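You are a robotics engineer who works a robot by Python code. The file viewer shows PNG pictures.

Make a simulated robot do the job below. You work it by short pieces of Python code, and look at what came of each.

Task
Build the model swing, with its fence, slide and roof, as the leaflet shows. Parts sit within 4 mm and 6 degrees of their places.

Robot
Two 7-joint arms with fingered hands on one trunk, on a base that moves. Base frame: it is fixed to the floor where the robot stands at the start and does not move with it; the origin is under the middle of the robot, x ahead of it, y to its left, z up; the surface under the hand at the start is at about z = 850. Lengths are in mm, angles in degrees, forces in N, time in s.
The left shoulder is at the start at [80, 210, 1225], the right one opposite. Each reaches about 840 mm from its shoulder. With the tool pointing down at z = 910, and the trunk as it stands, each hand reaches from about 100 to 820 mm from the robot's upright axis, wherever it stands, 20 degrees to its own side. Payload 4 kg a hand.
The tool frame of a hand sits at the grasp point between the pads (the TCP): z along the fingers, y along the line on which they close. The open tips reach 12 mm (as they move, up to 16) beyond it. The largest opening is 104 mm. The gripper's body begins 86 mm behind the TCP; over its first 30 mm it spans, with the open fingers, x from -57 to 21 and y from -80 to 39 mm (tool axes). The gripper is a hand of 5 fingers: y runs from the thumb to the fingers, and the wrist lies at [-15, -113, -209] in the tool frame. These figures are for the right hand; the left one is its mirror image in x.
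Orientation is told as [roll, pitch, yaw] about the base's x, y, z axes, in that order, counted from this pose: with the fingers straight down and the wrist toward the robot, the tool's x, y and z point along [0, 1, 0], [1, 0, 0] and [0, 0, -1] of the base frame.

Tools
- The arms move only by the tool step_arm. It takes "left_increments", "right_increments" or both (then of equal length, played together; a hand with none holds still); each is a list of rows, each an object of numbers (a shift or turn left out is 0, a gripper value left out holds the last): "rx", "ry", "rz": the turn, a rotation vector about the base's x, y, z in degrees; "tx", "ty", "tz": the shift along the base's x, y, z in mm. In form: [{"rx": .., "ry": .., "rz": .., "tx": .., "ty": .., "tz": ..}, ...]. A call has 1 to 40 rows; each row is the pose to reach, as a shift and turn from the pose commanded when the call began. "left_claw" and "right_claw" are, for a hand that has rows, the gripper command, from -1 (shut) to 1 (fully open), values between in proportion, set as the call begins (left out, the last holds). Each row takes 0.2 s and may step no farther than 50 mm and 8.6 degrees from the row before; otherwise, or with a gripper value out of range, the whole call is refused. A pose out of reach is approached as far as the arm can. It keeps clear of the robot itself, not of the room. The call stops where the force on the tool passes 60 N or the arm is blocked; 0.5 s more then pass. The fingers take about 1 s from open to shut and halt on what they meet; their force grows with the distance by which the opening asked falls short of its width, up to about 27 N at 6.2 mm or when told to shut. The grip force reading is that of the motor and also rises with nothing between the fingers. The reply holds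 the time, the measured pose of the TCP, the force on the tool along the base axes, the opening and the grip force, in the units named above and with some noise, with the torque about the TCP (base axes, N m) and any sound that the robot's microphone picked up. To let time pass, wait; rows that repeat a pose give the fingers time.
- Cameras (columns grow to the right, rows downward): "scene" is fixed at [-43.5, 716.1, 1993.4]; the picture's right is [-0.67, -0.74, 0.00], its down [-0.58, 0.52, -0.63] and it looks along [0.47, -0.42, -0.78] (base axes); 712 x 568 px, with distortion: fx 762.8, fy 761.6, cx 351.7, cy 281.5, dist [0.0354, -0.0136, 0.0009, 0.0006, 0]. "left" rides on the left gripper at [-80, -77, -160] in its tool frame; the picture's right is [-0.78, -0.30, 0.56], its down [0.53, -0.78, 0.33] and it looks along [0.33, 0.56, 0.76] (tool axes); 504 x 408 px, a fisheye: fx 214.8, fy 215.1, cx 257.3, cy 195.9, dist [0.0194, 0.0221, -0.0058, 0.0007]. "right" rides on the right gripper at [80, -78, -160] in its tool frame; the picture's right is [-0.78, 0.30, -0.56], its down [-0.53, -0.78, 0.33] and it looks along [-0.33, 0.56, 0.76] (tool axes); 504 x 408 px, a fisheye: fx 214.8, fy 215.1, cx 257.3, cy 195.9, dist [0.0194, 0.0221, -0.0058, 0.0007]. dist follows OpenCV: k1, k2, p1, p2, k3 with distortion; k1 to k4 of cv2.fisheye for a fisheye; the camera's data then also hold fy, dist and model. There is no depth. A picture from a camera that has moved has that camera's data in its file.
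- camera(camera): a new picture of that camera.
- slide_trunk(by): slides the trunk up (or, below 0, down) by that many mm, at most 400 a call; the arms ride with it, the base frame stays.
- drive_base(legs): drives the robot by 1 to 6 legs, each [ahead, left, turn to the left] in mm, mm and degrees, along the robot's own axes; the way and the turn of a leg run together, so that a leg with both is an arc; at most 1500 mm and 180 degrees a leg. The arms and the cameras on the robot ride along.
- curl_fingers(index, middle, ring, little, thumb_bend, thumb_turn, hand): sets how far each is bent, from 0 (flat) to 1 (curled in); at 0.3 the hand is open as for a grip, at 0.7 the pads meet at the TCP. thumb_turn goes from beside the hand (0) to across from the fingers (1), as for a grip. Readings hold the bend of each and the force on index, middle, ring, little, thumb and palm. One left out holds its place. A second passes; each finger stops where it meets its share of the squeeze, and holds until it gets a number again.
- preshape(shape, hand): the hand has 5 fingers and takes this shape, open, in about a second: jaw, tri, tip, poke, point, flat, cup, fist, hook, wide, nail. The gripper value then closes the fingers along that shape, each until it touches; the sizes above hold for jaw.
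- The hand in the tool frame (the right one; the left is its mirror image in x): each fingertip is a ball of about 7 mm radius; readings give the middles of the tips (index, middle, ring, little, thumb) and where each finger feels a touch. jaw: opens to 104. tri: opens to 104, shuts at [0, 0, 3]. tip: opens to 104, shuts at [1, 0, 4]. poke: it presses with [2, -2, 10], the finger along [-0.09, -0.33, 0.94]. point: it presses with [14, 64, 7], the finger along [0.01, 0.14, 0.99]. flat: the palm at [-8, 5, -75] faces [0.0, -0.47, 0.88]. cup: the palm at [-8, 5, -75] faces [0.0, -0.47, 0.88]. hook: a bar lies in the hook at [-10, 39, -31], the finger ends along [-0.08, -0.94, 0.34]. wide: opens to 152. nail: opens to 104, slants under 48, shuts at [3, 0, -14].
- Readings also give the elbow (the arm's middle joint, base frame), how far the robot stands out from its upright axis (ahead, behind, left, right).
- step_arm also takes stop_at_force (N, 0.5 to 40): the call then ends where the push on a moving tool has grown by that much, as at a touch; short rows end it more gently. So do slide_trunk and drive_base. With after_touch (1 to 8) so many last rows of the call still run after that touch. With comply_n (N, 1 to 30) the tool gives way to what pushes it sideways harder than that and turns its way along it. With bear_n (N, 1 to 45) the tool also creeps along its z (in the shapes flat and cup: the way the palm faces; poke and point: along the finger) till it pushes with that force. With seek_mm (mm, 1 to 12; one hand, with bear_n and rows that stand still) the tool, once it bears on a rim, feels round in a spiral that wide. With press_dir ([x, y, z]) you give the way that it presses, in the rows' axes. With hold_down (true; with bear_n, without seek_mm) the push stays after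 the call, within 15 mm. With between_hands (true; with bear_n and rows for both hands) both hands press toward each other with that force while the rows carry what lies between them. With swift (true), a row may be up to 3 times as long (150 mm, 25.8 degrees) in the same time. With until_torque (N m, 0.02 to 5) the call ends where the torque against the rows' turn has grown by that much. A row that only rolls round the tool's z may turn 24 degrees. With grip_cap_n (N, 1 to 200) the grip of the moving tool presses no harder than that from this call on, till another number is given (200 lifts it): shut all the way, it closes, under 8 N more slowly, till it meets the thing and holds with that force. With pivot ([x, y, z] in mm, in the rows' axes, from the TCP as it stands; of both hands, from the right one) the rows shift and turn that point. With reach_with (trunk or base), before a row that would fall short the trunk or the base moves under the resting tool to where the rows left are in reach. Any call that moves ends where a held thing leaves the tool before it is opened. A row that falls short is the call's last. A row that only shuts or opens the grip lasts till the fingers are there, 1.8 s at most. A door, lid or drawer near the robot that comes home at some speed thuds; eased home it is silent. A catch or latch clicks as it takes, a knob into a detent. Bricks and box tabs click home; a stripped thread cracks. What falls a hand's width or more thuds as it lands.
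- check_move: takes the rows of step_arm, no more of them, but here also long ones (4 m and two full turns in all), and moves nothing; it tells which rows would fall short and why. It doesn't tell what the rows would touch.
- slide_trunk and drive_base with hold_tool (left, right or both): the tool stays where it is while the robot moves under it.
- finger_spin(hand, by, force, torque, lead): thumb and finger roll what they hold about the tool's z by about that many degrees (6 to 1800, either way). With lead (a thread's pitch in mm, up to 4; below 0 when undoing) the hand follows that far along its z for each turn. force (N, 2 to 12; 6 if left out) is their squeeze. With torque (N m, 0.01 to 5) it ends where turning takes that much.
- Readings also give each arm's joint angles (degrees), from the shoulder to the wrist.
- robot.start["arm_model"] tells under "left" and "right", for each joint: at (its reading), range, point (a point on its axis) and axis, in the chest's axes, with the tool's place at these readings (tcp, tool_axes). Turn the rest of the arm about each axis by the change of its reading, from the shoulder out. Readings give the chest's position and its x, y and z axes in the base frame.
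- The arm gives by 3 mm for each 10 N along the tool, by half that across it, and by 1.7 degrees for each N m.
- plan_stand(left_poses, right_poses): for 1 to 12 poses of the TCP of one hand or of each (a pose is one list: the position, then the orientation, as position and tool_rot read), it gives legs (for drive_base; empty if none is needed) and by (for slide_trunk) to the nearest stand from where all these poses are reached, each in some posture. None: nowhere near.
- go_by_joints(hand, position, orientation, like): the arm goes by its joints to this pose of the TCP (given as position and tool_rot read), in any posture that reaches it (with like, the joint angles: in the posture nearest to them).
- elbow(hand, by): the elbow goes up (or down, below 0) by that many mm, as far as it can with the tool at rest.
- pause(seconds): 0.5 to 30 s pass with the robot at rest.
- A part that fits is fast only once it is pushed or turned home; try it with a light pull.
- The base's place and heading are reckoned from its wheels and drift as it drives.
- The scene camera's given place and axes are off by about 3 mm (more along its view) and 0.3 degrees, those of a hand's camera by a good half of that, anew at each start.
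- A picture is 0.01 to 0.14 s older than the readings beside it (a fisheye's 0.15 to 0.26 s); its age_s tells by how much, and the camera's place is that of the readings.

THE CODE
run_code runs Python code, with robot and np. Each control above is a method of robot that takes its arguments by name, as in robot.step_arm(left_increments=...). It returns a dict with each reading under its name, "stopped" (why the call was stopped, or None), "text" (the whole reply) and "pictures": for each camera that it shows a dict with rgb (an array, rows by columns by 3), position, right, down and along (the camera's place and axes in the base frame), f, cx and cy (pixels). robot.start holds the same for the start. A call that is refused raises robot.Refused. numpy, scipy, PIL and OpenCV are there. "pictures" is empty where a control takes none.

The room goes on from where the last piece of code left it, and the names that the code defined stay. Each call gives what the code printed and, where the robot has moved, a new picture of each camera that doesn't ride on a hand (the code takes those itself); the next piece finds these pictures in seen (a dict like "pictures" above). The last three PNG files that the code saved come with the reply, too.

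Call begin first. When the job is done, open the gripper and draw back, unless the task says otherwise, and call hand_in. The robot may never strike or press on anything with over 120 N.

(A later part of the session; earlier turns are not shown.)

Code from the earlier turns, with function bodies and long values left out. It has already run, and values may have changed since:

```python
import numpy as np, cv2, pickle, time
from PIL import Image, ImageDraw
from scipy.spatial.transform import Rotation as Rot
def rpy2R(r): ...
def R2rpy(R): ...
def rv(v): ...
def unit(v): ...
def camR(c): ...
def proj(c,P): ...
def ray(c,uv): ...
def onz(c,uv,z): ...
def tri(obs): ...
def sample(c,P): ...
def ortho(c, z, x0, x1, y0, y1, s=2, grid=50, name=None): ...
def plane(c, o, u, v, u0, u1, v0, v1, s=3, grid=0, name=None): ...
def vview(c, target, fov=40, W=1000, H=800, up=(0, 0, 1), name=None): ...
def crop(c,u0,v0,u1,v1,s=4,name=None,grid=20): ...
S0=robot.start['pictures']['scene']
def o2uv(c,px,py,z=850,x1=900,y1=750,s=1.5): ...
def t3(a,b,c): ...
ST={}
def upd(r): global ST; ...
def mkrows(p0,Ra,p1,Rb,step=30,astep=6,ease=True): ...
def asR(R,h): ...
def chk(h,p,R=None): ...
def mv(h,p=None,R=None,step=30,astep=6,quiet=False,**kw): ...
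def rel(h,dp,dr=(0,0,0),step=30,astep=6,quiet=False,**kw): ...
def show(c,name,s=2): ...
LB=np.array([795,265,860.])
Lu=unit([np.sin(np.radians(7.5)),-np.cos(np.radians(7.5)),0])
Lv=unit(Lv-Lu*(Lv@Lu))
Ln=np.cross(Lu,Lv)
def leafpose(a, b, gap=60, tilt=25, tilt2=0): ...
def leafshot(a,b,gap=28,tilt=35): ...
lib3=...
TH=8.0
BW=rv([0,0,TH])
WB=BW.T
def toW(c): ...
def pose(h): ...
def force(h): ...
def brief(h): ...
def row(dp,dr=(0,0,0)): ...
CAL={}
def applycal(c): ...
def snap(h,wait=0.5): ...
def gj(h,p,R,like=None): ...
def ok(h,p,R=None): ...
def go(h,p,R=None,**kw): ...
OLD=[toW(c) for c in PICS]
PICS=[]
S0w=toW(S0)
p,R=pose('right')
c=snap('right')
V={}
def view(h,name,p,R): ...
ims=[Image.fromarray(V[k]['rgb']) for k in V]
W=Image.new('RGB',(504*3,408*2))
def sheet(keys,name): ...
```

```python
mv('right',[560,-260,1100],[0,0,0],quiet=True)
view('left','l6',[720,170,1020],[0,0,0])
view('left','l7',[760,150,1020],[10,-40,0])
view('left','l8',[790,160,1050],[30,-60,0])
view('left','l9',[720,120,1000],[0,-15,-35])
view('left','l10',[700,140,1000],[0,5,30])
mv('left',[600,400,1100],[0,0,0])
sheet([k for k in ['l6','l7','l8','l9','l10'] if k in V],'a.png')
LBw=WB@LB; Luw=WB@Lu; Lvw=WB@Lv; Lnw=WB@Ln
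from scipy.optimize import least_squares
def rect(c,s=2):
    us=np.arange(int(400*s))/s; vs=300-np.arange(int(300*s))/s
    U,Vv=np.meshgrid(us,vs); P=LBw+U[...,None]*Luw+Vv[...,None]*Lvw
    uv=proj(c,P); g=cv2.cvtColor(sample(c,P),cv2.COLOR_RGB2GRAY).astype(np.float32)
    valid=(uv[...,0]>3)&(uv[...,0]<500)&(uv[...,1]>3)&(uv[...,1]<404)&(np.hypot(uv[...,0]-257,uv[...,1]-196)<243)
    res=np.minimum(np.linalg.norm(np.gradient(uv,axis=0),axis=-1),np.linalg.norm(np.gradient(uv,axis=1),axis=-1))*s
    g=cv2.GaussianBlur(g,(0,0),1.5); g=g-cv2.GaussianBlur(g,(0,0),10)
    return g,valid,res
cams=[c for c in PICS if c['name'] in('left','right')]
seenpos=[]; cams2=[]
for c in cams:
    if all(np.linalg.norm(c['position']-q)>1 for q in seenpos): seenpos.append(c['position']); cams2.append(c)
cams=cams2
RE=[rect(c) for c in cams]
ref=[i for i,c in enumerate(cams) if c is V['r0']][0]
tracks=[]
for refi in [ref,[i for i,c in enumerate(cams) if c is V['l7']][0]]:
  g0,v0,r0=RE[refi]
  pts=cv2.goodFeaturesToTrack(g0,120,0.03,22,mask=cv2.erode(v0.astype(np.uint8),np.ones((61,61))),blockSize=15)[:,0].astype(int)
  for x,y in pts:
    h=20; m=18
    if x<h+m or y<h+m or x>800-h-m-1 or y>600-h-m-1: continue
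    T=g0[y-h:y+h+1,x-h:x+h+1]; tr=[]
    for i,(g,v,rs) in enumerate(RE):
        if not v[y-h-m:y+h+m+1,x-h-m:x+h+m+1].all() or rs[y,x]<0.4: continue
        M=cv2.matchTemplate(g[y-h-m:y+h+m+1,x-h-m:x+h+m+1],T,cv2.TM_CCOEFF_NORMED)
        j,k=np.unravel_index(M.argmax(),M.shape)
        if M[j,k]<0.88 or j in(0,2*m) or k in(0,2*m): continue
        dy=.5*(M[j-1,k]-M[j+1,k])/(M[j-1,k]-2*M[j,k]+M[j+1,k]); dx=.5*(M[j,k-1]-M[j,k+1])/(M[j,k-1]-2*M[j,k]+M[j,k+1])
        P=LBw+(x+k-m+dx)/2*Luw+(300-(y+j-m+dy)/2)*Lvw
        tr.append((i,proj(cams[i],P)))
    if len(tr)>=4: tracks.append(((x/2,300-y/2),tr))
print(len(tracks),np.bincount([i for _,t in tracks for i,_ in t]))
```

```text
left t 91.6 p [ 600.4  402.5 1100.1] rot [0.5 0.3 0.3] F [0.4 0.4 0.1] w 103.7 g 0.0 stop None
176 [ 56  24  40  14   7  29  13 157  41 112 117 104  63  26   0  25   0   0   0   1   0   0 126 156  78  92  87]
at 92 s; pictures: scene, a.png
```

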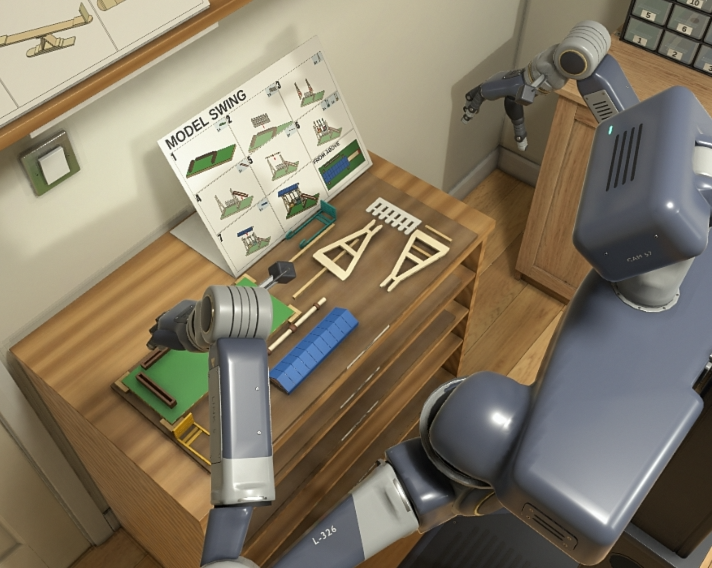

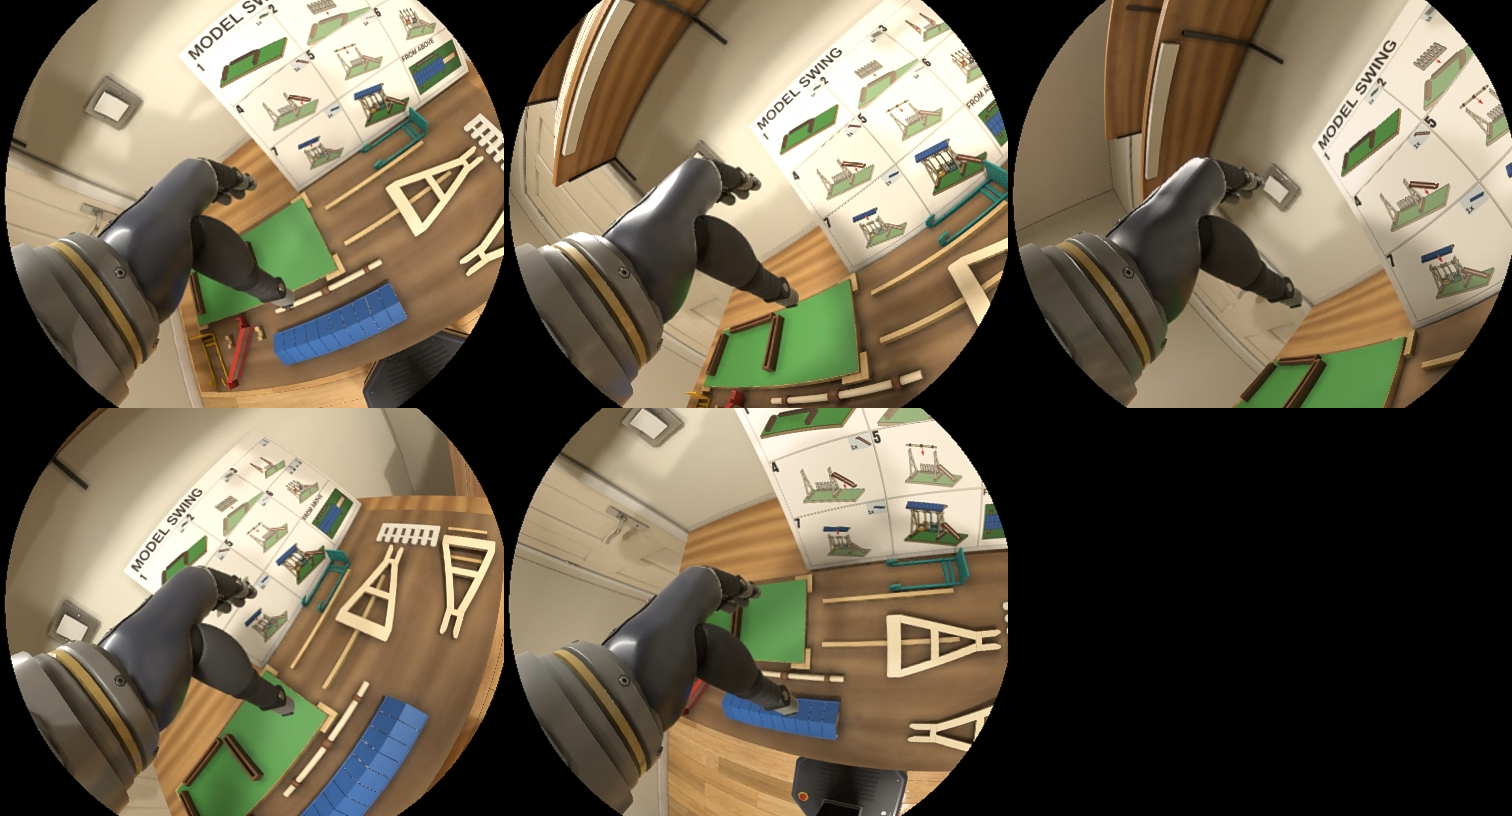

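```python
from scipy.sparse import lil_matrix
oi=np.array([i for _,t in tracks for i,_ in t]); oj=np.array([j for j,(_,t) in enumerate(tracks) for _ in t]); ouv=np.array([uv for _,t in tracks for _,uv in t])
ab0=np.array([a for a,_ in tracks])
def resid(x,per=False):
    cal={'right':x[:6],'left':x[6:12]}; pl=x[12:15]; nc=len(cams)
    pc=x[15:15+6*nc].reshape(nc,6); ab=x[15+6*nc:].reshape(-1,2)
    P=LBw+ab[:,:1]*Luw+ab[:,1:]*Lvw+(pl[0]+pl[1]*(ab[:,:1]-200)/200+pl[2]*(ab[:,1:]-150)/150)*Lnw
    out=np.zeros((len(oi),2))
    for i,c in enumerate(cams):
        m=oi==i
        if not m.any(): continue
        p,R=c['raw']; k=cal[c['name']]+pc[i]
        d=dict(c); d['position']=p+R@k[:3]; d['right'],d['down'],d['along']=(R@rv(k[3:])).T
        out[m]=proj(d,P[oj[m]])-ouv[m]
    if per: return out
    return np.concatenate([out.ravel()/0.3,(pc/np.array([.3,.3,.3,.04,.04,.04])*WPC).ravel(),x[:12]/np.array([2,2,2,.3,.3,.3]*2)])
nc=len(cams); x0=np.concatenate([np.zeros(15+6*nc),ab0.ravel()])
Sp=lil_matrix((2*len(oi)+6*nc+12,len(x0)),dtype=int)
for n,(i,j) in enumerate(zip(oi,oj)):
    Sp[2*n:2*n+2,:15]=1; Sp[2*n:2*n+2,15+6*i:21+6*i]=1; Sp[2*n:2*n+2,15+6*nc+2*j:17+6*nc+2*j]=1
for n in range(6*nc): Sp[2*len(oi)+n,15+n]=1
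for n in range(12): Sp[2*len(oi)+6*nc+n,n]=1
for WPC in (100,1):
    t=time.time(); s=least_squares(resid,x0,jac_sparsity=Sp,loss='soft_l1',x_scale='jac',max_nfev=40)
    e=resid(s.x,True); print(WPC,time.time()-t,s.x[:15],'rms',np.sqrt((e**2).mean()),'med',np.median(np.abs(e)))
    print(np.array([np.sqrt((e[oi==i]**2).mean()) if (oi==i).any() else 0 for i in range(nc)]))
print(s.x[15:15+6*nc].reshape(nc,6))
```

```text
100 4.840516567230225 [ -0.95  -0.29  -1.56  -0.13   0.21  -0.06  -0.64  -0.4   -1.01  -0.07   0.15   0.09 -16.21  -2.6   -0.96] rms 0.4688045516058376 med 0.23056294105187192
[0.34 0.23 0.5  0.88 0.73 1.65 0.56 0.29 0.25 0.51 0.65 0.32 0.25 0.25 0.   0.76 0.   0.   0.   0.37 0.   0.   0.25 0.27 0.46 0.41 0.33]
1 10.63559865951538 [ -0.25   0.6   -1.23  -0.09   0.13  -0.06   0.63  -0.11  -1.93  -0.12   0.08  -0.08 -16.64  -3.47  -1.46] rms 0.30501142091403427 med 0.05158996802452975
[0.1  0.14 0.14 0.11 0.16 1.74 0.09 0.2  0.08 0.24 0.09 0.08 0.15 0.07 0.   0.1  0.   0.   0.   0.12 0.   0.   0.08 0.2  0.37 0.09 0.16]
[[ 0.01 -0.41 -0.82  0.03  0.01  0.02]
 [-0.22  0.08 -0.35  0.   -0.01 -0.01]
 [-0.45  0.68  0.02 -0.03 -0.01  0.  ]
 [-0.25 -0.96 -0.18  0.03 -0.01  0.  ]
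 [ 0.11  0.07  0.63 -0.01  0.01 -0.  ]
 [ 0.27 -0.16 -0.23  0.02  0.01  0.01]
 [-0.04 -0.26  0.86  0.01  0.01  0.01]
 [ 0.35  0.04 -0.41  0.01 -0.02  0.02]
 [-0.06  0.51 -0.54 -0.01 -0.01  0.02]
 [-0.99 -0.   -0.55  0.   -0.01 -0.08]
 [ 0.97  0.73  0.59 -0.05  0.05 -0.07]
 [-0.   -0.05  0.35 -0.06 -0.02  0.04]
 [-0.38 -0.14  0.2  -0.01 -0.01 -0.05]
 [ 0.17  0.13  0.06 -0.02  0.02 -0.02]
 [ 0.    0.    0.    0.    0.    0.  ]
 [ 0.54 -0.06  1.54  0.09  0.02  0.02]
 [ 0.    0.    0.    0.    0.    0.  ]
 [ 0.    0.    0.    0.    0.    0.  ]
 [ 0.    0.    0.    0.    0.    0.  ]
 [-0.1  -0.02  0.09 -0.   -0.01 -0.01]
 [ 0.    0.    0.    0.    0.    0.  ]
 [ 0.    0.    0.    0.    0.    0.  ]
 [ 0.02  0.23 -0.11 -0.06 -0.   -0.02]
 [ 0.08  0.1   0.06  0.01  0.01  0.02]
 [-1.22 -0.1   0.04  0.02  0.   -0.  ]
 [ 0.03 -1.39 -0.24  0.05 -0.01 -0.01]
 [ 0.61  0.15  0.08 -0.04  0.01  0.01]]
at 92 s; pictures: none, as the robot has not moved
```

```python
pc=s.x[15:15+6*nc].reshape(nc,6)
for i,c in enumerate(cams):
    d=c['tR'].T@(c['raw'][0]-c['tp'])
    Rr=c['tR'].T@c['raw'][1]
    k=(s.x[:6] if c['name']=='right' else s.x[6:12])+pc[i]
    print(i,c['name'],d,'corr(tool)',Rr@k[:3],'corr(world)',c['raw'][1]@pc[i,:3], Rot.from_matrix(Rr).as_euler('xyz',degrees=True),(oi==i).sum())
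```

```text
0 right [  79.7   -78.56 -159.17] corr(tool) [ 0.77 -1.37 -1.37] corr(world) [-0.42  0.81  0.09] [ 23.53  33.74 158.97] 56
1 right [  79.33  -77.38 -158.68] corr(tool) [ 0.53 -1.55 -0.72] corr(world) [-0.13  0.27 -0.3 ] [ 23.66  33.8  159.18] 24
2 right [  79.85  -77.11 -159.64] corr(tool) [ 0.27 -1.87 -0.11] corr(world) [ 0.02 -0.3  -0.75] [ 23.66  33.87 159.19] 40
3 right [  79.63  -77.98 -159.37] corr(tool) [ 1.06 -0.66 -0.92] corr(world) [0.44 0.81 0.41] [ 23.45  33.85 159.11] 14
4 right [  79.34  -78.5  -160.19] corr(tool) [-0.05 -0.9  -0.16] corr(world) [ 0.3  -0.53  0.2 ] [ 23.63  33.72 159.21] 7
5 right [  80.45  -78.69 -161.08] corr(tool) [ 0.24 -1.15 -0.98] corr(world) [-0.25  0.18  0.23] [ 23.5   33.69 158.93] 29
6 right [  80.09  -78.02 -160.07] corr(tool) [ 0.17 -0.56 -0.01] corr(world) [ 0.71 -0.4   0.36] [ 23.7   33.89 159.29] 13
7 right [  80.67  -77.37 -159.44] corr(tool) [ 0.13 -1.39 -1.09] corr(world) [-0.16 -0.15  0.49] [ 23.58  33.96 159.13] 157
8 right [  79.35  -76.62 -159.04] corr(tool) [ 0.24 -1.94 -0.81] corr(world) [-0.71  0.03  0.21] [ 23.61  33.79 159.17] 41
9 right [  79.1   -77.1  -159.99] corr(tool) [ 1.25 -1.82 -0.46] corr(world) [-0.6   0.81 -0.53] [ 23.68  33.9  159.26] 112
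10 right [  81.41  -78.75 -161.67] corr(tool) [-1.05 -1.18 -0.44] corr(world) [ 0.76 -1.11 -0.13] [ 23.54  33.71 159.14] 117
11 right [  80.44  -77.9  -160.09] corr(tool) [ 0.2  -1.   -0.34] corr(world) [ 0.1  -0.18 -0.29] [ 23.67  33.94 159.1 ] 104
12 right [  79.81  -77.8  -160.19] corr(tool) [ 0.59 -1.12 -0.29] corr(world) [ 0.11  0.14 -0.41] [ 23.59  33.87 159.16] 63
13 right [  79.45  -77.46 -159.19] corr(tool) [ 0.07 -1.24 -0.6 ] corr(world) [-0.01 -0.2   0.1 ] [ 23.56  33.8  159.1 ] 26
14 right [  79.49  -78.06 -159.53] corr(tool) [ 0.29 -1.23 -0.6 ] corr(world) [0. 0. 0.] [ 23.35  33.78 159.06] 0
15 right [  80.96  -80.06 -161.35] corr(tool) [-0.61 -0.16  0.25] corr(world) [ 1.57  0.01 -0.44] [ 23.45  33.76 158.97] 25
16 left [ -81.01  -78.46 -157.62] corr(tool) [-1.19 -1.18 -1.15] corr(world) [0. 0. 0.] [  23.73  -33.87 -159.31] 0
17 left [ -81.28  -77.2  -159.09] corr(tool) [-1.19 -1.17 -1.16] corr(world) [0. 0. 0.] [  23.41  -33.84 -158.94] 0
18 left [ -80.91  -78.97 -159.92] corr(tool) [-1.19 -1.17 -1.16] corr(world) [0. 0. 0.] [  23.58  -33.75 -159.2 ] 0
19 left [ -80.07  -78.41 -159.71] corr(tool) [-1.09 -1.08 -1.15] corr(world) [0.1  0.09 0.02] [  23.65  -33.85 -159.14] 1
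20 left [ -80.29  -77.12 -158.76] corr(tool) [-1.19 -1.17 -1.16] corr(world) [0. 0. 0.] [  23.61  -33.77 -159.17] 0
21 left [ -80.99  -76.73 -159.07] corr(tool) [-1.19 -1.18 -1.15] corr(world) [0. 0. 0.] [  23.52  -33.97 -158.87] 0
22 left [ -81.07  -78.16 -160.21] corr(tool) [-1.12 -1.42 -1.15] corr(world) [-0.24  0.07 -0.  ] [  23.58  -33.97 -159.16] 126
23 left [ -79.88  -78.43 -159.32] corr(tool) [-1.18 -1.24 -1.04] corr(world) [ 0.03  0.03 -0.13] [  23.72  -33.75 -159.26] 156
24 left [ -82.01  -77.97 -158.93] corr(tool) [-0.29 -0.71 -1.84] corr(world) [-0.68  0.44  0.92] [  23.53  -34.   -159.1 ] 78
25 left [ -78.57  -78.84 -158.17] corr(tool) [-2.04 -0.24 -1.79] corr(world) [ 0.12 -1.12  0.85] [  23.54  -33.76 -159.1 ] 92
26 left [ -79.28  -77.85 -159.55] corr(tool) [-1.55 -1.43 -0.71] corr(world) [-0.08 -0.47 -0.42] [  23.54  -33.85 -159.11] 87
at 92 s; pictures: none, as the robot has not moved
```

```python
lib4=r'''
CAMP={'right':np.array([80,-78,-160.]),'left':np.array([-80,-78,-160.])}
CAMRn={'right':Rot.from_euler('xyz',[23.58,33.83,159.12],degrees=True).as_matrix(),'left':Rot.from_euler('xyz',[23.58,-33.83,-159.12],degrees=True).as_matrix()}
def applycal(c):
    if 'raw0' not in c: c['raw0']=c['raw'] if 'raw' in c else (c['position'].copy(),camR(c))
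    p,R=c['raw0']; h=c['name']
    if h in CAMP:
        R2=c['tR']@CAMRn[h]; R=rv(Rot.from_matrix(R2@R.T).as_rotvec(degrees=True)*0.3)@R
        Rt=R@CAMRn[h].T
        p=(p+c['tp']+Rt@CAMP[h])/2
        c['TR']=Rt; c['TP']=p-Rt@CAMP[h]
    c['raw']=(p,R)
    if h in CAL:
        x=CAL[h]+c.get('adj',0); p=p+R@x[:3]; R=R@rv(x[3:6])
    c['position']=p; c['right'],c['down'],c['along']=R.T
    return c
def intool(c):
    d=dict(c); R=c['TR']
    d['position']=R.T@(c['position']-c['TP'])
    for k in('right','down','along'): d[k]=R.T@c[k]
    return d
'''
open('lib4.py','w').write(lib4); exec(lib4)
for c in PICS: applycal(c)
for WPC in (100,1):
    s=least_squares(resid,x0,jac_sparsity=Sp,loss='soft_l1',x_scale='jac',max_nfev=40)
    e=resid(s.x,True); print(WPC,s.x[:15],'rms',np.sqrt((e**2).mean()),'med',np.median(np.abs(e)))
pc=s.x[15:15+6*nc].reshape(nc,6); print(pc.std(0))
CAL['right']=s.x[:6].copy(); CAL['left']=s.x[6:12].copy()
for i,c in enumerate(cams): c['adj']=pc[i]
for c in PICS: applycal(c)
ortho(V['l1'],862,500,720,300,520,s=5,grid=20,name='a.png')
ortho(V['l3'],888,670,840,240,460,s=5,grid=20,name='b.png')
ortho(V['r7'],888,670,840,240,460,s=5,grid=20,name='c.png')
```

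```text
100 [ -0.94  -0.21  -1.66  -0.11   0.21  -0.04  -0.08   0.19  -1.05  -0.07   0.1   -0.05 -16.42  -2.72  -0.98] rms 0.384861886340411 med 0.16195234951189974
1 [ -0.69   0.21  -1.34  -0.08   0.15  -0.06   0.49   0.29  -1.44  -0.11   0.06  -0.09 -16.72  -3.42  -1.44] rms 0.30490631634697646 med 0.050499558527604904
[0.18 0.23 0.4  0.02 0.01 0.02]
at 92 s; pictures: a.png, b.png, c.png
```

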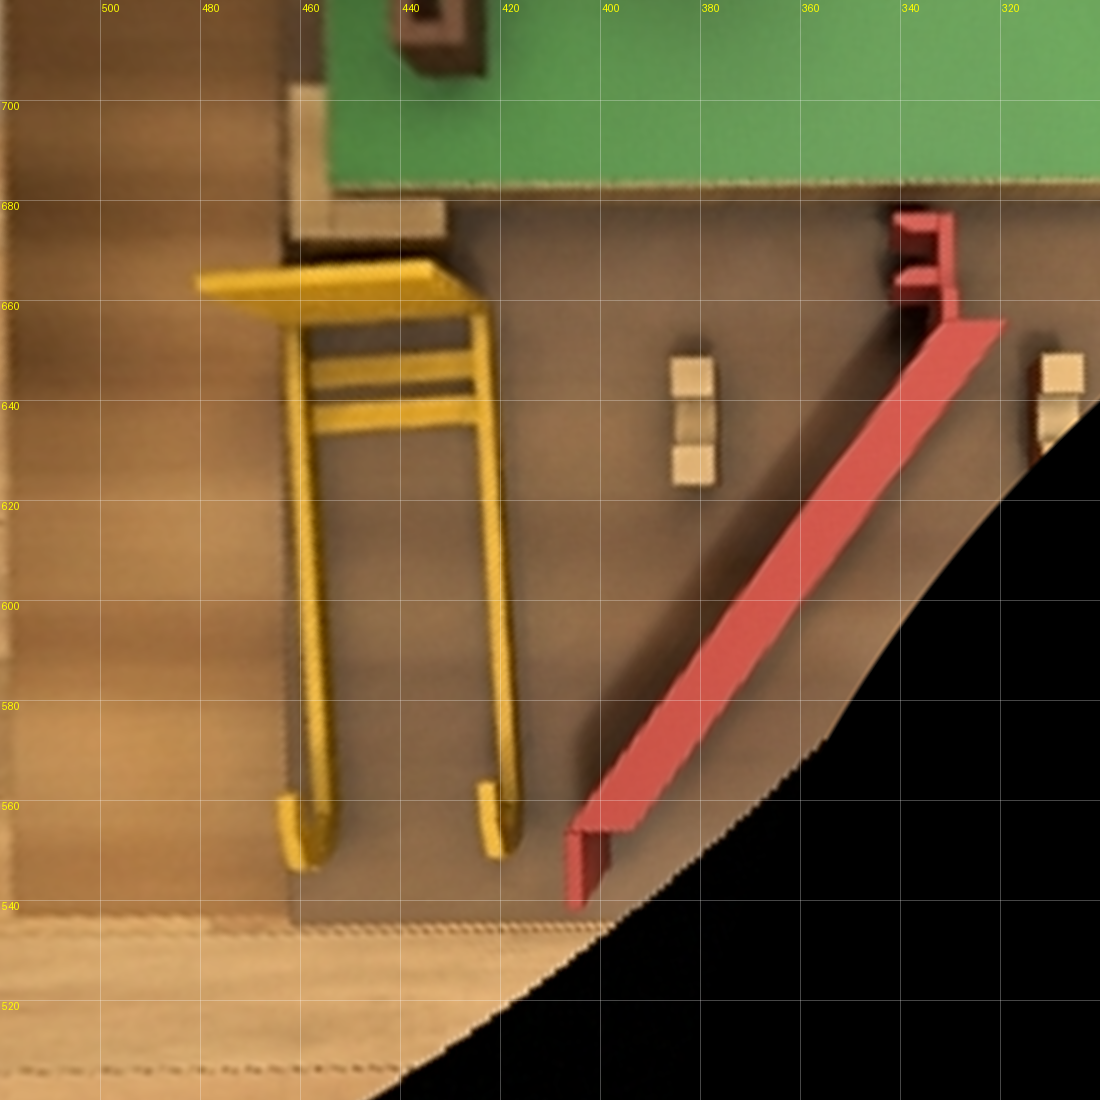

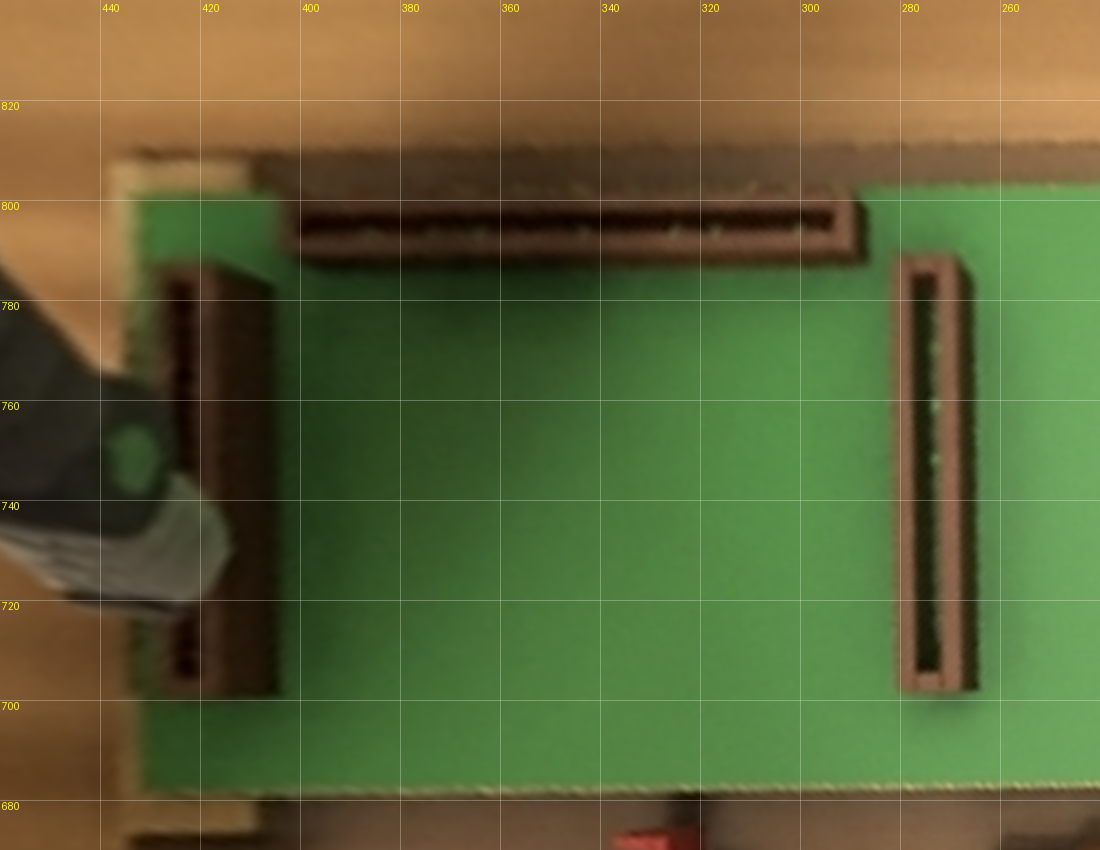

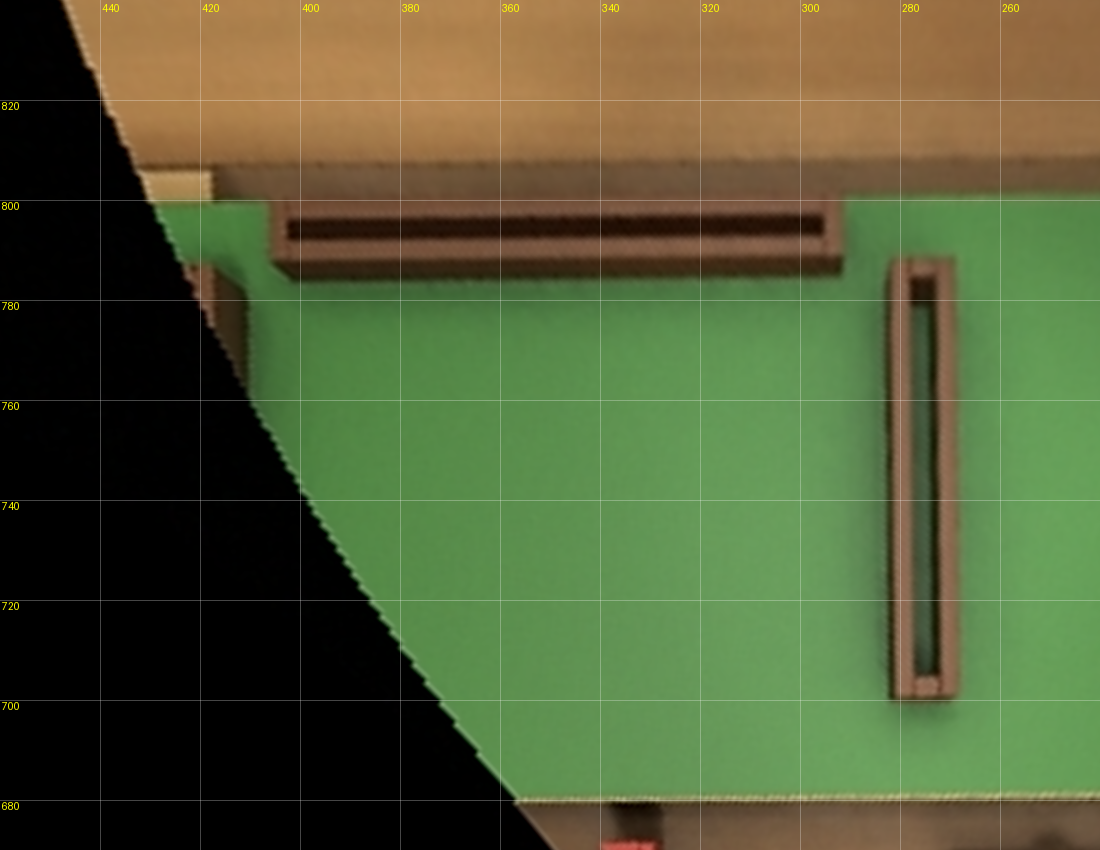

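```python
def vis(c,P):
    uv=proj(c,P)
    okk=(uv[...,0]>3)&(uv[...,0]<500)&(uv[...,1]>3)&(uv[...,1]<404)&(np.hypot(uv[...,0]-257,uv[...,1]-196)<245)
    if c['name'] in HM:
        u=np.clip(uv[...,0],0,503).astype(int); v=np.clip(uv[...,1],0,407).astype(int)
        okk&=~HM[c['name']][v,u]
    return okk
poly=np.array([(255,180),(310,152),(335,155),(425,232),(504,240),(504,408),(385,408),(355,335),(325,280),(290,280),(235,312),(218,312),(218,288),(260,255),(285,220),(300,208),(280,208),(262,195)])
m=np.zeros((408,504),np.uint8); cv2.fillPoly(m,[poly],1); m=cv2.dilate(m,np.ones((7,7)))
HM={'right':m>0}
m=np.zeros((408,504),np.uint8); pl=poly.copy(); pl[:,0]=514-pl[:,0]; pl[pl[:,0]<=10,0]=0; cv2.fillPoly(m,[pl],1); HM['left']=cv2.dilate(m,np.ones((7,7)))>0
def sweep(x,y,hx,hy,z0=850,z1=905,views=None):
    views=views or list(V.values())
    X,Y=np.meshgrid(np.arange(x-hx,x+hx,.5),np.arange(y-hy,y+hy,.5),indexing='ij')
    vs=[c for c in views if vis(c,np.stack([X,Y,np.full_like(X,(z0+z1)/2)],-1)).all() and np.linalg.norm(c['position']-[x,y,870])<380]
    zs=np.arange(z0,z1,.5); sc=[]
    for z in zs:
        P=np.stack([X,Y,np.full_like(X,z)],-1); G=[]
        for c in vs:
            g=sample(c,P).astype(np.float32); g=cv2.GaussianBlur(g,(0,0),1.2); g=(g-cv2.GaussianBlur(g,(0,0),6)).ravel(); G.append(g/np.linalg.norm(g))
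        G=np.array(G); C=G@G.T; sc.append((C.sum()-len(G))/(len(G)*(len(G)-1)))
    return zs[np.argmax(sc)],round(max(sc),2),len(vs)
for nm,a in dict(slotR=(745,275,48,9),slotL=(745,425,48,9),slotF=(795,350,9,60),plate=(684,145,10,10),stick=(713,110,8,20),stickb=(778,100,8,30),stick2=(600,-183,35,8),A1foot=(710,28,45,12),A1rung=(710,-28,25,12),A1tip=(710,-105,15,22),A2foot=(595,-150,45,12),A2rung=(595,-95,25,10),A2tip=(595,-20,15,22),fence=(700,-165,55,25),beam=(665,110,8,20),slide=(600,365,20,20),slidehook=(668,334,12,10),yel=(640,440,12,22),teal=(805,-65,22,10),roof=(600,190,12,40)).items():
    try: print(nm,sweep(*a))
    except Exception as e: print(nm,e)
```

```text
slotR (np.float64(886.5), np.float32(0.69), 8)
slotL (np.float64(885.0), np.float32(0.89), 3)
slotF (np.float64(881.5), np.float32(0.74), 7)
plate (np.float64(868.0), np.float32(0.83), 14)
stick (np.float64(868.5), np.float32(0.93), 12)
stickb (np.float64(868.5), np.float32(0.91), 11)
stick2 (np.float64(868.0), np.float32(0.96), 3)
A1foot (np.float64(868.0), np.float32(0.49), 10)
A1rung (np.float64(871.5), np.float32(0.76), 9)
A1tip (np.float64(873.0), np.float32(0.94), 5)
A2foot (np.float64(875.5), np.float32(0.92), 4)
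A2rung (np.float64(872.0), np.float32(0.92), 4)
A2tip (np.float64(866.5), np.float32(0.93), 5)
fence (np.float64(864.0), np.float32(0.97), 2)
beam (np.float64(871.5), np.float32(0.84), 13)
slide (np.float64(886.5), np.float32(0.68), 4)
slidehook (np.float64(880.5), np.float32(0.57), 7)
yel (np.float64(863.0), np.float32(0.83), 4)
teal (np.float64(864.0), np.float32(0.68), 8)
roof (np.float64(887.5), np.float32(0.36), 6)
at 92 s; pictures: none, as the robot has not moved
```

```python
ortho(V['r2'],872.5,655,775,-135,55,s=7,grid=10,name='a.png')
ortho(V['r1'],864,635,775,-215,-120,s=8,grid=10,name='b.png')
ortho(V['r2'],870,540,650,-195,10,s=7,grid=10,name='c.png')
```

```text
at 92 s; pictures: a.png, b.png, c.png
```

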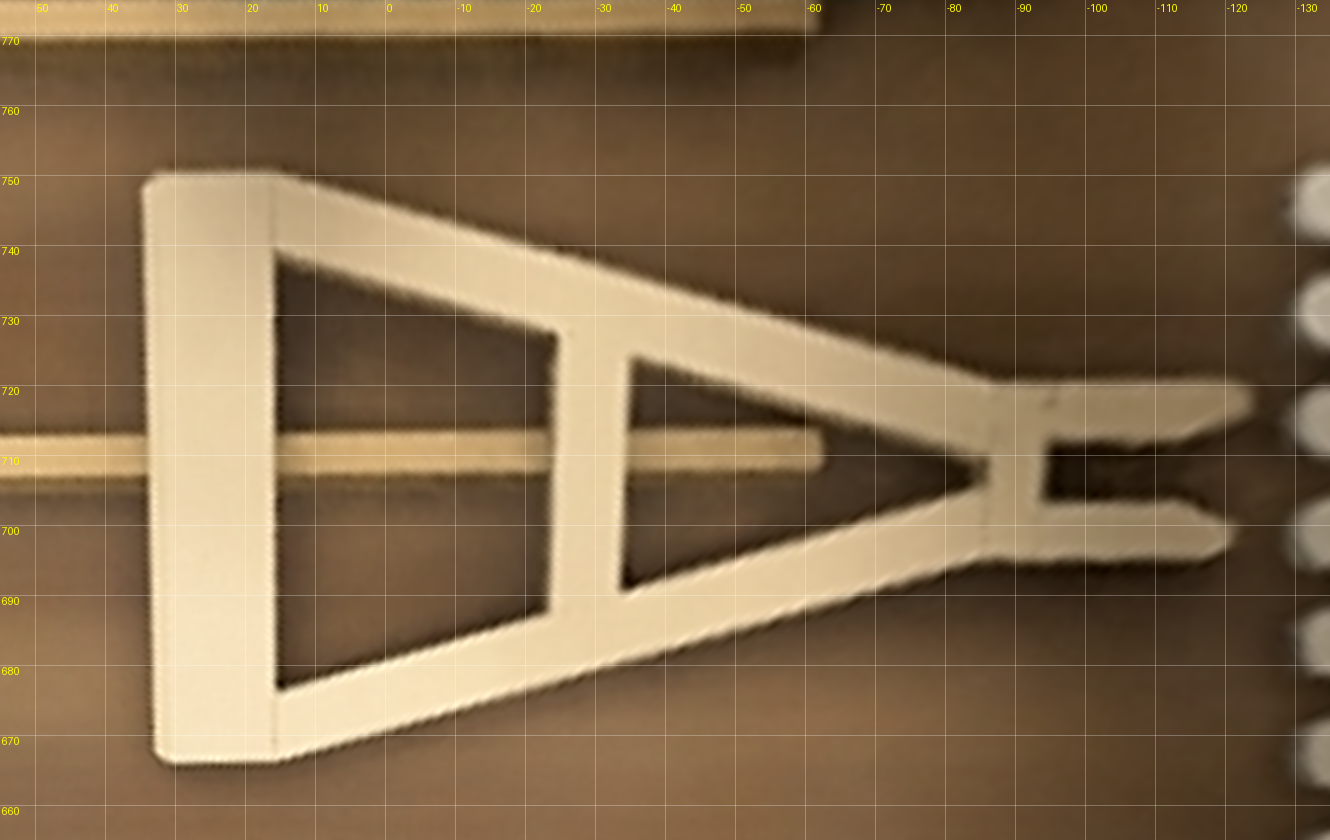

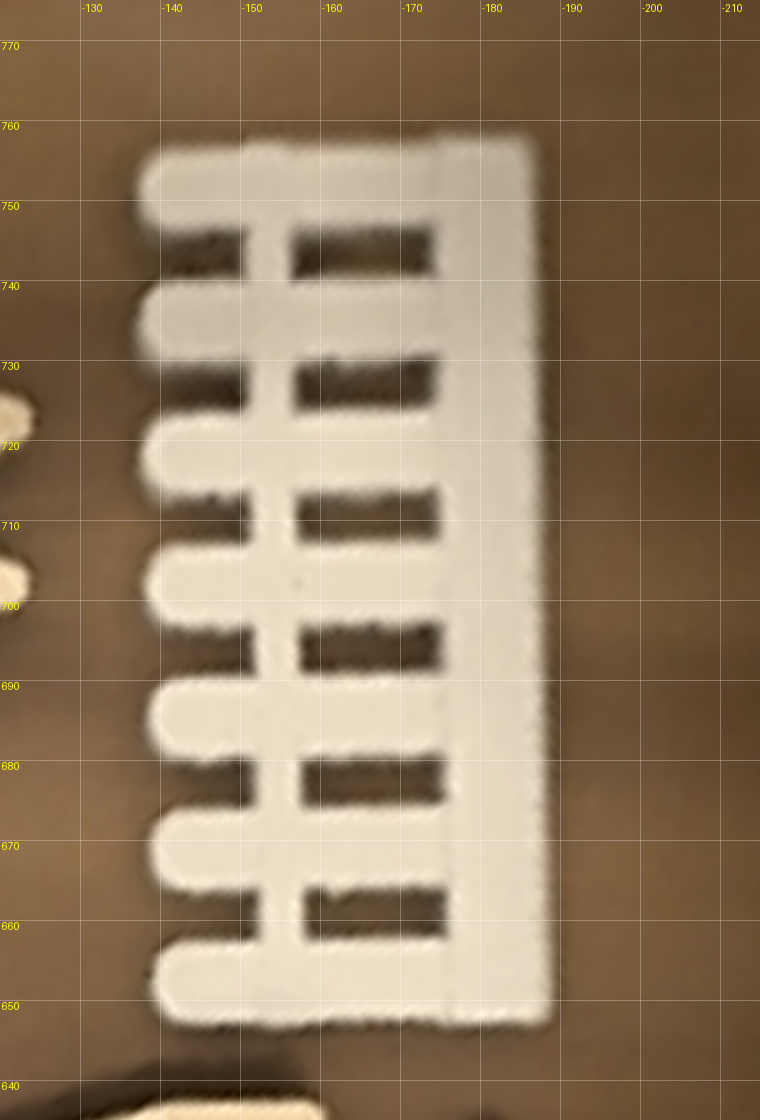

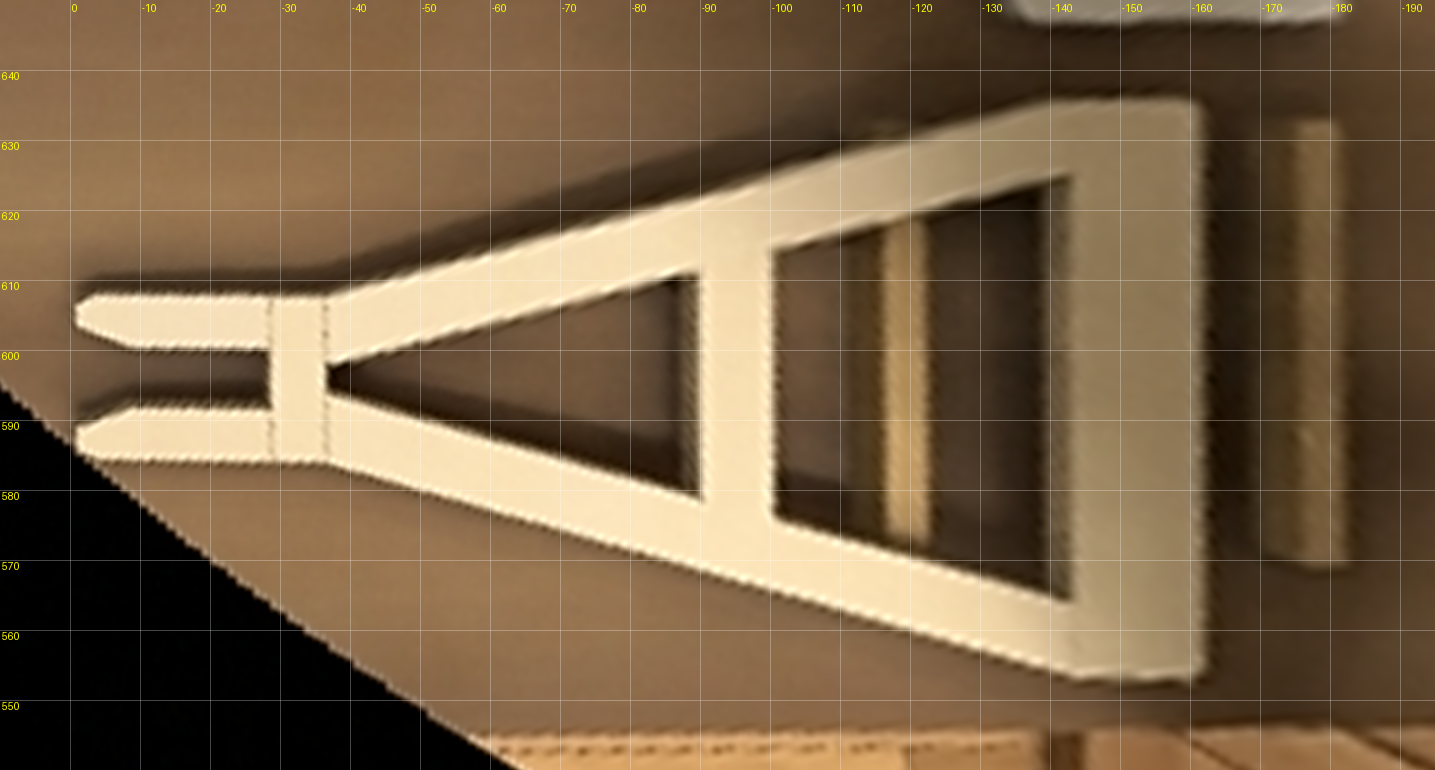

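```python
lib5=r'''
from scipy.optimize import least_squares
from scipy.ndimage import map_coordinates
def T4(R,p):
    T=np.eye(4); T[:3,:3]=R; T[:3,3]=p; return T
def tf(T,P): return np.array(P,float)@T[:3,:3].T+T[:3,3]
def polysegs(pts,closed=True):
    pts=[np.array(p,float) for p in pts]; n=len(pts)
    return [(pts[i],pts[(i+1)%n]) for i in range(n if closed else n-1)]
def draw(c,segs,im=None,s=1,off=(0,0),col=(255,0,255),target=None):
    d=ImageDraw.Draw(im)
    for a,b in segs:
        P=np.linspace(a,b,8); uv=(proj(c,P)-off+.5)*s
        d.line([tuple(q) for q in uv],fill=col,width=1)
    return im
def overlay(c,segs,target=None,size=None,W=900,H=700,up=(0,0,1),name=None,extra=None):
    S=np.array(segs); 
    if target is None: target=(S.reshape(-1,3).max(0)+S.reshape(-1,3).min(0))/2
    if size is None: size=np.linalg.norm(S.reshape(-1,3)-target,axis=1).max()*2.3
    fov=2*np.degrees(np.arctan(size/2/np.linalg.norm(np.array(target)-c['position'])))
    a=unit(np.array(target)-c['position'])
    if abs(a@np.array(up))>.95: up=(1,0,0)
    v=vview(c,target,min(fov,110),W,H,up); im=Image.fromarray(v['rgb'])
    draw(v,segs,im,1,(.5,.5))
    if extra is not None: draw(v,extra,im,1,(.5,.5),col=(0,255,255))
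    if name: im.save(name)
    return im
def tile(ims,name,cols=2):
    w=max(i.width for i in ims); h=max(i.height for i in ims); W=Image.new('RGB',(w*cols,h*(-(-len(ims)//cols))))
    for k,i in enumerate(ims): W.paste(i,(w*(k%cols),h*(k//cols)))
    W.save(name)
def edgefit(fn,x0,views,sig=None,rs=(3,2,1.5,1.2),ds=2.5,chan=None,verbose=True,mask=True,minl=8,sel=None):
    """fn(x)-> segs (N,2,3). strongest colour edge along the normal. sig: prior sd per param"""
    x=np.array(x0,float); x0=x.copy(); sig=np.full(len(x),100.) if sig is None else np.array(sig,float)
    S=np.array(fn(x)); idx=[]; ts=[]
    for k,(a,b) in enumerate(S):
        L=np.linalg.norm(b-a); n=max(1,int((L-2)/ds))
        for t in (np.arange(n)+.5)/n: idx.append(k); ts.append((1+t*(L-2))/L if L>3 else .5)
    idx=np.array(idx); ts=np.array(ts)[:,None]
    def pts(x):
        S=np.array(fn(x)); A=S[idx,0]; B=S[idx,1]; D=B-A
        return A+ts*D, D/np.linalg.norm(D,axis=1,keepdims=True)
    imgs=[(chan(c['rgb'].astype(float)) if chan else c['rgb'].astype(float)) for c in views]
    imgs=[i if i.ndim==3 else i[...,None] for i in imgs]
    for r in rs:
        P,D=pts(x); obs=[]
        for vi,(c,I) in enumerate(zip(views,imgs)):
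            uv=proj(c,P); t=proj(c,P+.2*D)-uv; t/=np.linalg.norm(t,axis=1,keepdims=True)+1e-9; n=np.stack([-t[:,1],t[:,0]],1)
            o=np.arange(-r-.75,r+.76,.25); Q=uv[:,None]+o[None,:,None]*n[:,None]
            prof=0
            for sh in(-.7,0,.7):
                Qs=Q+sh*t[:,None]
                prof=prof+np.stack([map_coordinates(I[...,k],[Qs[...,1],Qs[...,0]],order=1,mode='nearest') for k in range(I.shape[2])],-1)/3
            g=np.linalg.norm(prof[:,4:]-prof[:,:-4],axis=-1); oo=o[2:-2]
            g=(g[:,:-2]+2*g[:,1:-1]+g[:,2:])/4; oo=oo[1:-1]
            j=g.argmax(1); gm=g.max(1); jj=np.clip(j,1,len(oo)-2); ar=np.arange(len(j))
            den=g[ar,jj-1]-2*g[ar,jj]+g[ar,jj+1]; dd=np.clip(.5*(g[ar,jj-1]-g[ar,jj+1])/np.minimum(den,-1e-6),-1,1)
            off=oo[jj]+dd*.25
            good=(j==jj)&(gm>minl)
            if c['name']!='scene':
                good&=(uv[:,0]>4)&(uv[:,0]<499)&(uv[:,1]>4)&(uv[:,1]<403)&(np.hypot(uv[:,0]-257,uv[:,1]-196)<245)
                if mask is True: good&=vis(c,P)
            if sel is not None: good&=sel(c,P,idx,uv)
            obs.append((c,good,(uv+off[:,None]*n)[good],n[good],np.minimum(gm[good]/40,1)))
        def res(x,pr=True):
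            P,_=pts(x); out=[((proj(c,P[g])-q)*n).sum(1)*w/0.3 for c,g,q,n,w in obs]
            return np.concatenate(out+[(x-x0)/sig*3]) if pr else out
        s=least_squares(res,x,loss='cauchy',f_scale=1.5); x=s.x
    if verbose:
        print('fit',np.round(x,2),'n',[len(o) for o in res(x,False)],'med px',[round(float(np.median(np.abs(o)))*.3,2) if len(o) else None for o in res(x,False)])
    return x
def dT(x): return T4(rv(x[3:6]),x[:3])
def fitpose(segs,T0,views,sig=(5,5,5,10,10,10),**kw):
    segs=np.array(segs,float)
    x=edgefit(lambda x: tf(T0@dT(x),segs),np.zeros(6),views,sig=sig,**kw)
    return T0@dT(x)
def pT(T,nm=''): print(nm,'o',np.round(T[:3,3],2),'X',np.round(T[:3,0],3).tolist(),'Y',np.round(T[:3,1],3).tolist(),'Z',np.round(T[:3,2],3).tolist())
'''
open('lib5.py','w').write(lib5); exec(lib5)
# A frame local: X across (w), Z up (s), Y normal; face at Y=yy
def Asegs(k=None,yy=0):
    fw,fh,tw,ts,iw,r0,r1,tb,pi,H=k if k is not None else AK
    def xin(s): return iw+(tw-(fw-iw)-iw)*(s-fh)/(ts-fh)
    S=[((-fw+2,0),(fw-2,0)),((-iw,fh),(iw,fh)),((-xin(r0),r0),(xin(r0),r0)),((-xin(r1),r1),(xin(r1),r1)),((-pi,tb),(pi,tb))]
    for g in(-1,1):
        S+=[((g*fw,2),(g*fw,fh)),((g*fw,fh),(g*tw,ts)),((g*tw,ts),(g*tw,H-3)),((g*iw,fh),(g*xin(r0),r0)),((g*xin(r1),r1),(g*xin(ts-8),ts-8)),((g*pi,tb),(g*pi,H-8)),((g*pi,H-8),(g*(pi+3.2),H)),((g*(pi+3.2),H),(g*(tw-2),H))]
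    return np.array([[(a[0],yy,a[1]),(b[0],yy,b[1])] for a,b in S],float)
AK=np.array([40.5,18,12,122,30.5,59,69,130,4.2,157])
def near(P,keys=None,d=330): return [c for k,c in V.items() if vis(c,np.array([P],float))[0] and np.linalg.norm(c['position']-P)<d]
TA1=T4(np.array([[1,0,0],[0,0,1],[0,-1,0]],float).T,[708,34,872.5])
TA2=T4(np.array([[-1,0,0],[0,0,1],[0,1,0]],float).T@rv([3.5,0,0]),[595,-158,876]); pT(TA1); pT(TA2)
v1=near([708,-30,872]); v2=near([595,-90,872]); print(len(v1),len(v2))
TA1=fitpose(Asegs(),TA1,v1,rs=(4,3,2,1.5)); TA2=fitpose(Asegs(),TA2,v2,rs=(4,3,2,1.5)); pT(TA1); pT(TA2)
x=edgefit(lambda x: np.concatenate([tf(TA1@dT(x[:6]),Asegs(x[12:])),tf(TA2@dT(x[6:12]),Asegs(x[12:]))]),np.r_[np.zeros(12),AK],v1,rs=(2,1.5,1.2))
AK=x[12:]; TA1=TA1@dT(x[:6]); TA2=TA2@dT(x[6:12]); pT(TA1); pT(TA2)
tile([overlay(V[k],tf(T,Asegs()),W=700,H=500) for T in(TA1,TA2) for k in('r2','r3')],'a.png')
```

```text
o [708.   34.  872.5] X [1.0, 0.0, 0.0] Y [0.0, 0.0, 1.0] Z [0.0, -1.0, 0.0]
 o [ 595. -158.  876.] X [-1.0, 0.0, 0.0] Y [0.0, 0.061, 0.998] Z [0.0, 0.998, -0.061]
9 5
fit [-1.17 -0.54 -0.31  0.05  0.51  9.58] n [283, 222, 283, 250, 283, 205, 143, 283, 283] med px [0.27, 0.21, 0.25, 0.31, 0.29, 0.23, 0.18, 0.19, 0.26]
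fit [-0.8  -1.9  -0.12 -0.82  0.16 -0.45] n [281, 205, 277, 201, 281] med px [0.19, 0.22, 0.2, 0.3, 0.18]
 o [706.83  34.31 871.96] X [0.986, 0.009, 0.166] Y [-0.166, -0.002, 0.986] Z [0.009, -1.0, -0.0]
 o [ 595.8  -158.24  874.12] X [-1.0, -0.003, -0.008] Y [-0.008, 0.047, 0.999] Z [-0.003, 0.999, -0.047]
fit [ -0.25   0.29   0.48  -0.23   0.05   1.35  -0.11   1.07   1.13   0.78   0.07   0.23  40.25  18.06  12.11 119.88  29.95  57.84  68.03 128.     4.24
 155.88] n [563, 428, 559, 452, 387, 467, 148, 561, 394] med px [0.09, 0.07, 0.09, 0.17, 0.15, 0.16, 0.17, 0.23, 0.13]
 o [706.54  33.83 872.21] X [0.982, 0.01, 0.19] Y [-0.19, 0.002, 0.982] Z [0.009, -1.0, 0.004]
 o [ 595.9  -157.06  875.13] X [-1.0, -0.004, -0.004] Y [-0.004, 0.06, 0.998] Z [-0.004, 0.998, -0.06]
at 92 s; pictures: a.png
```

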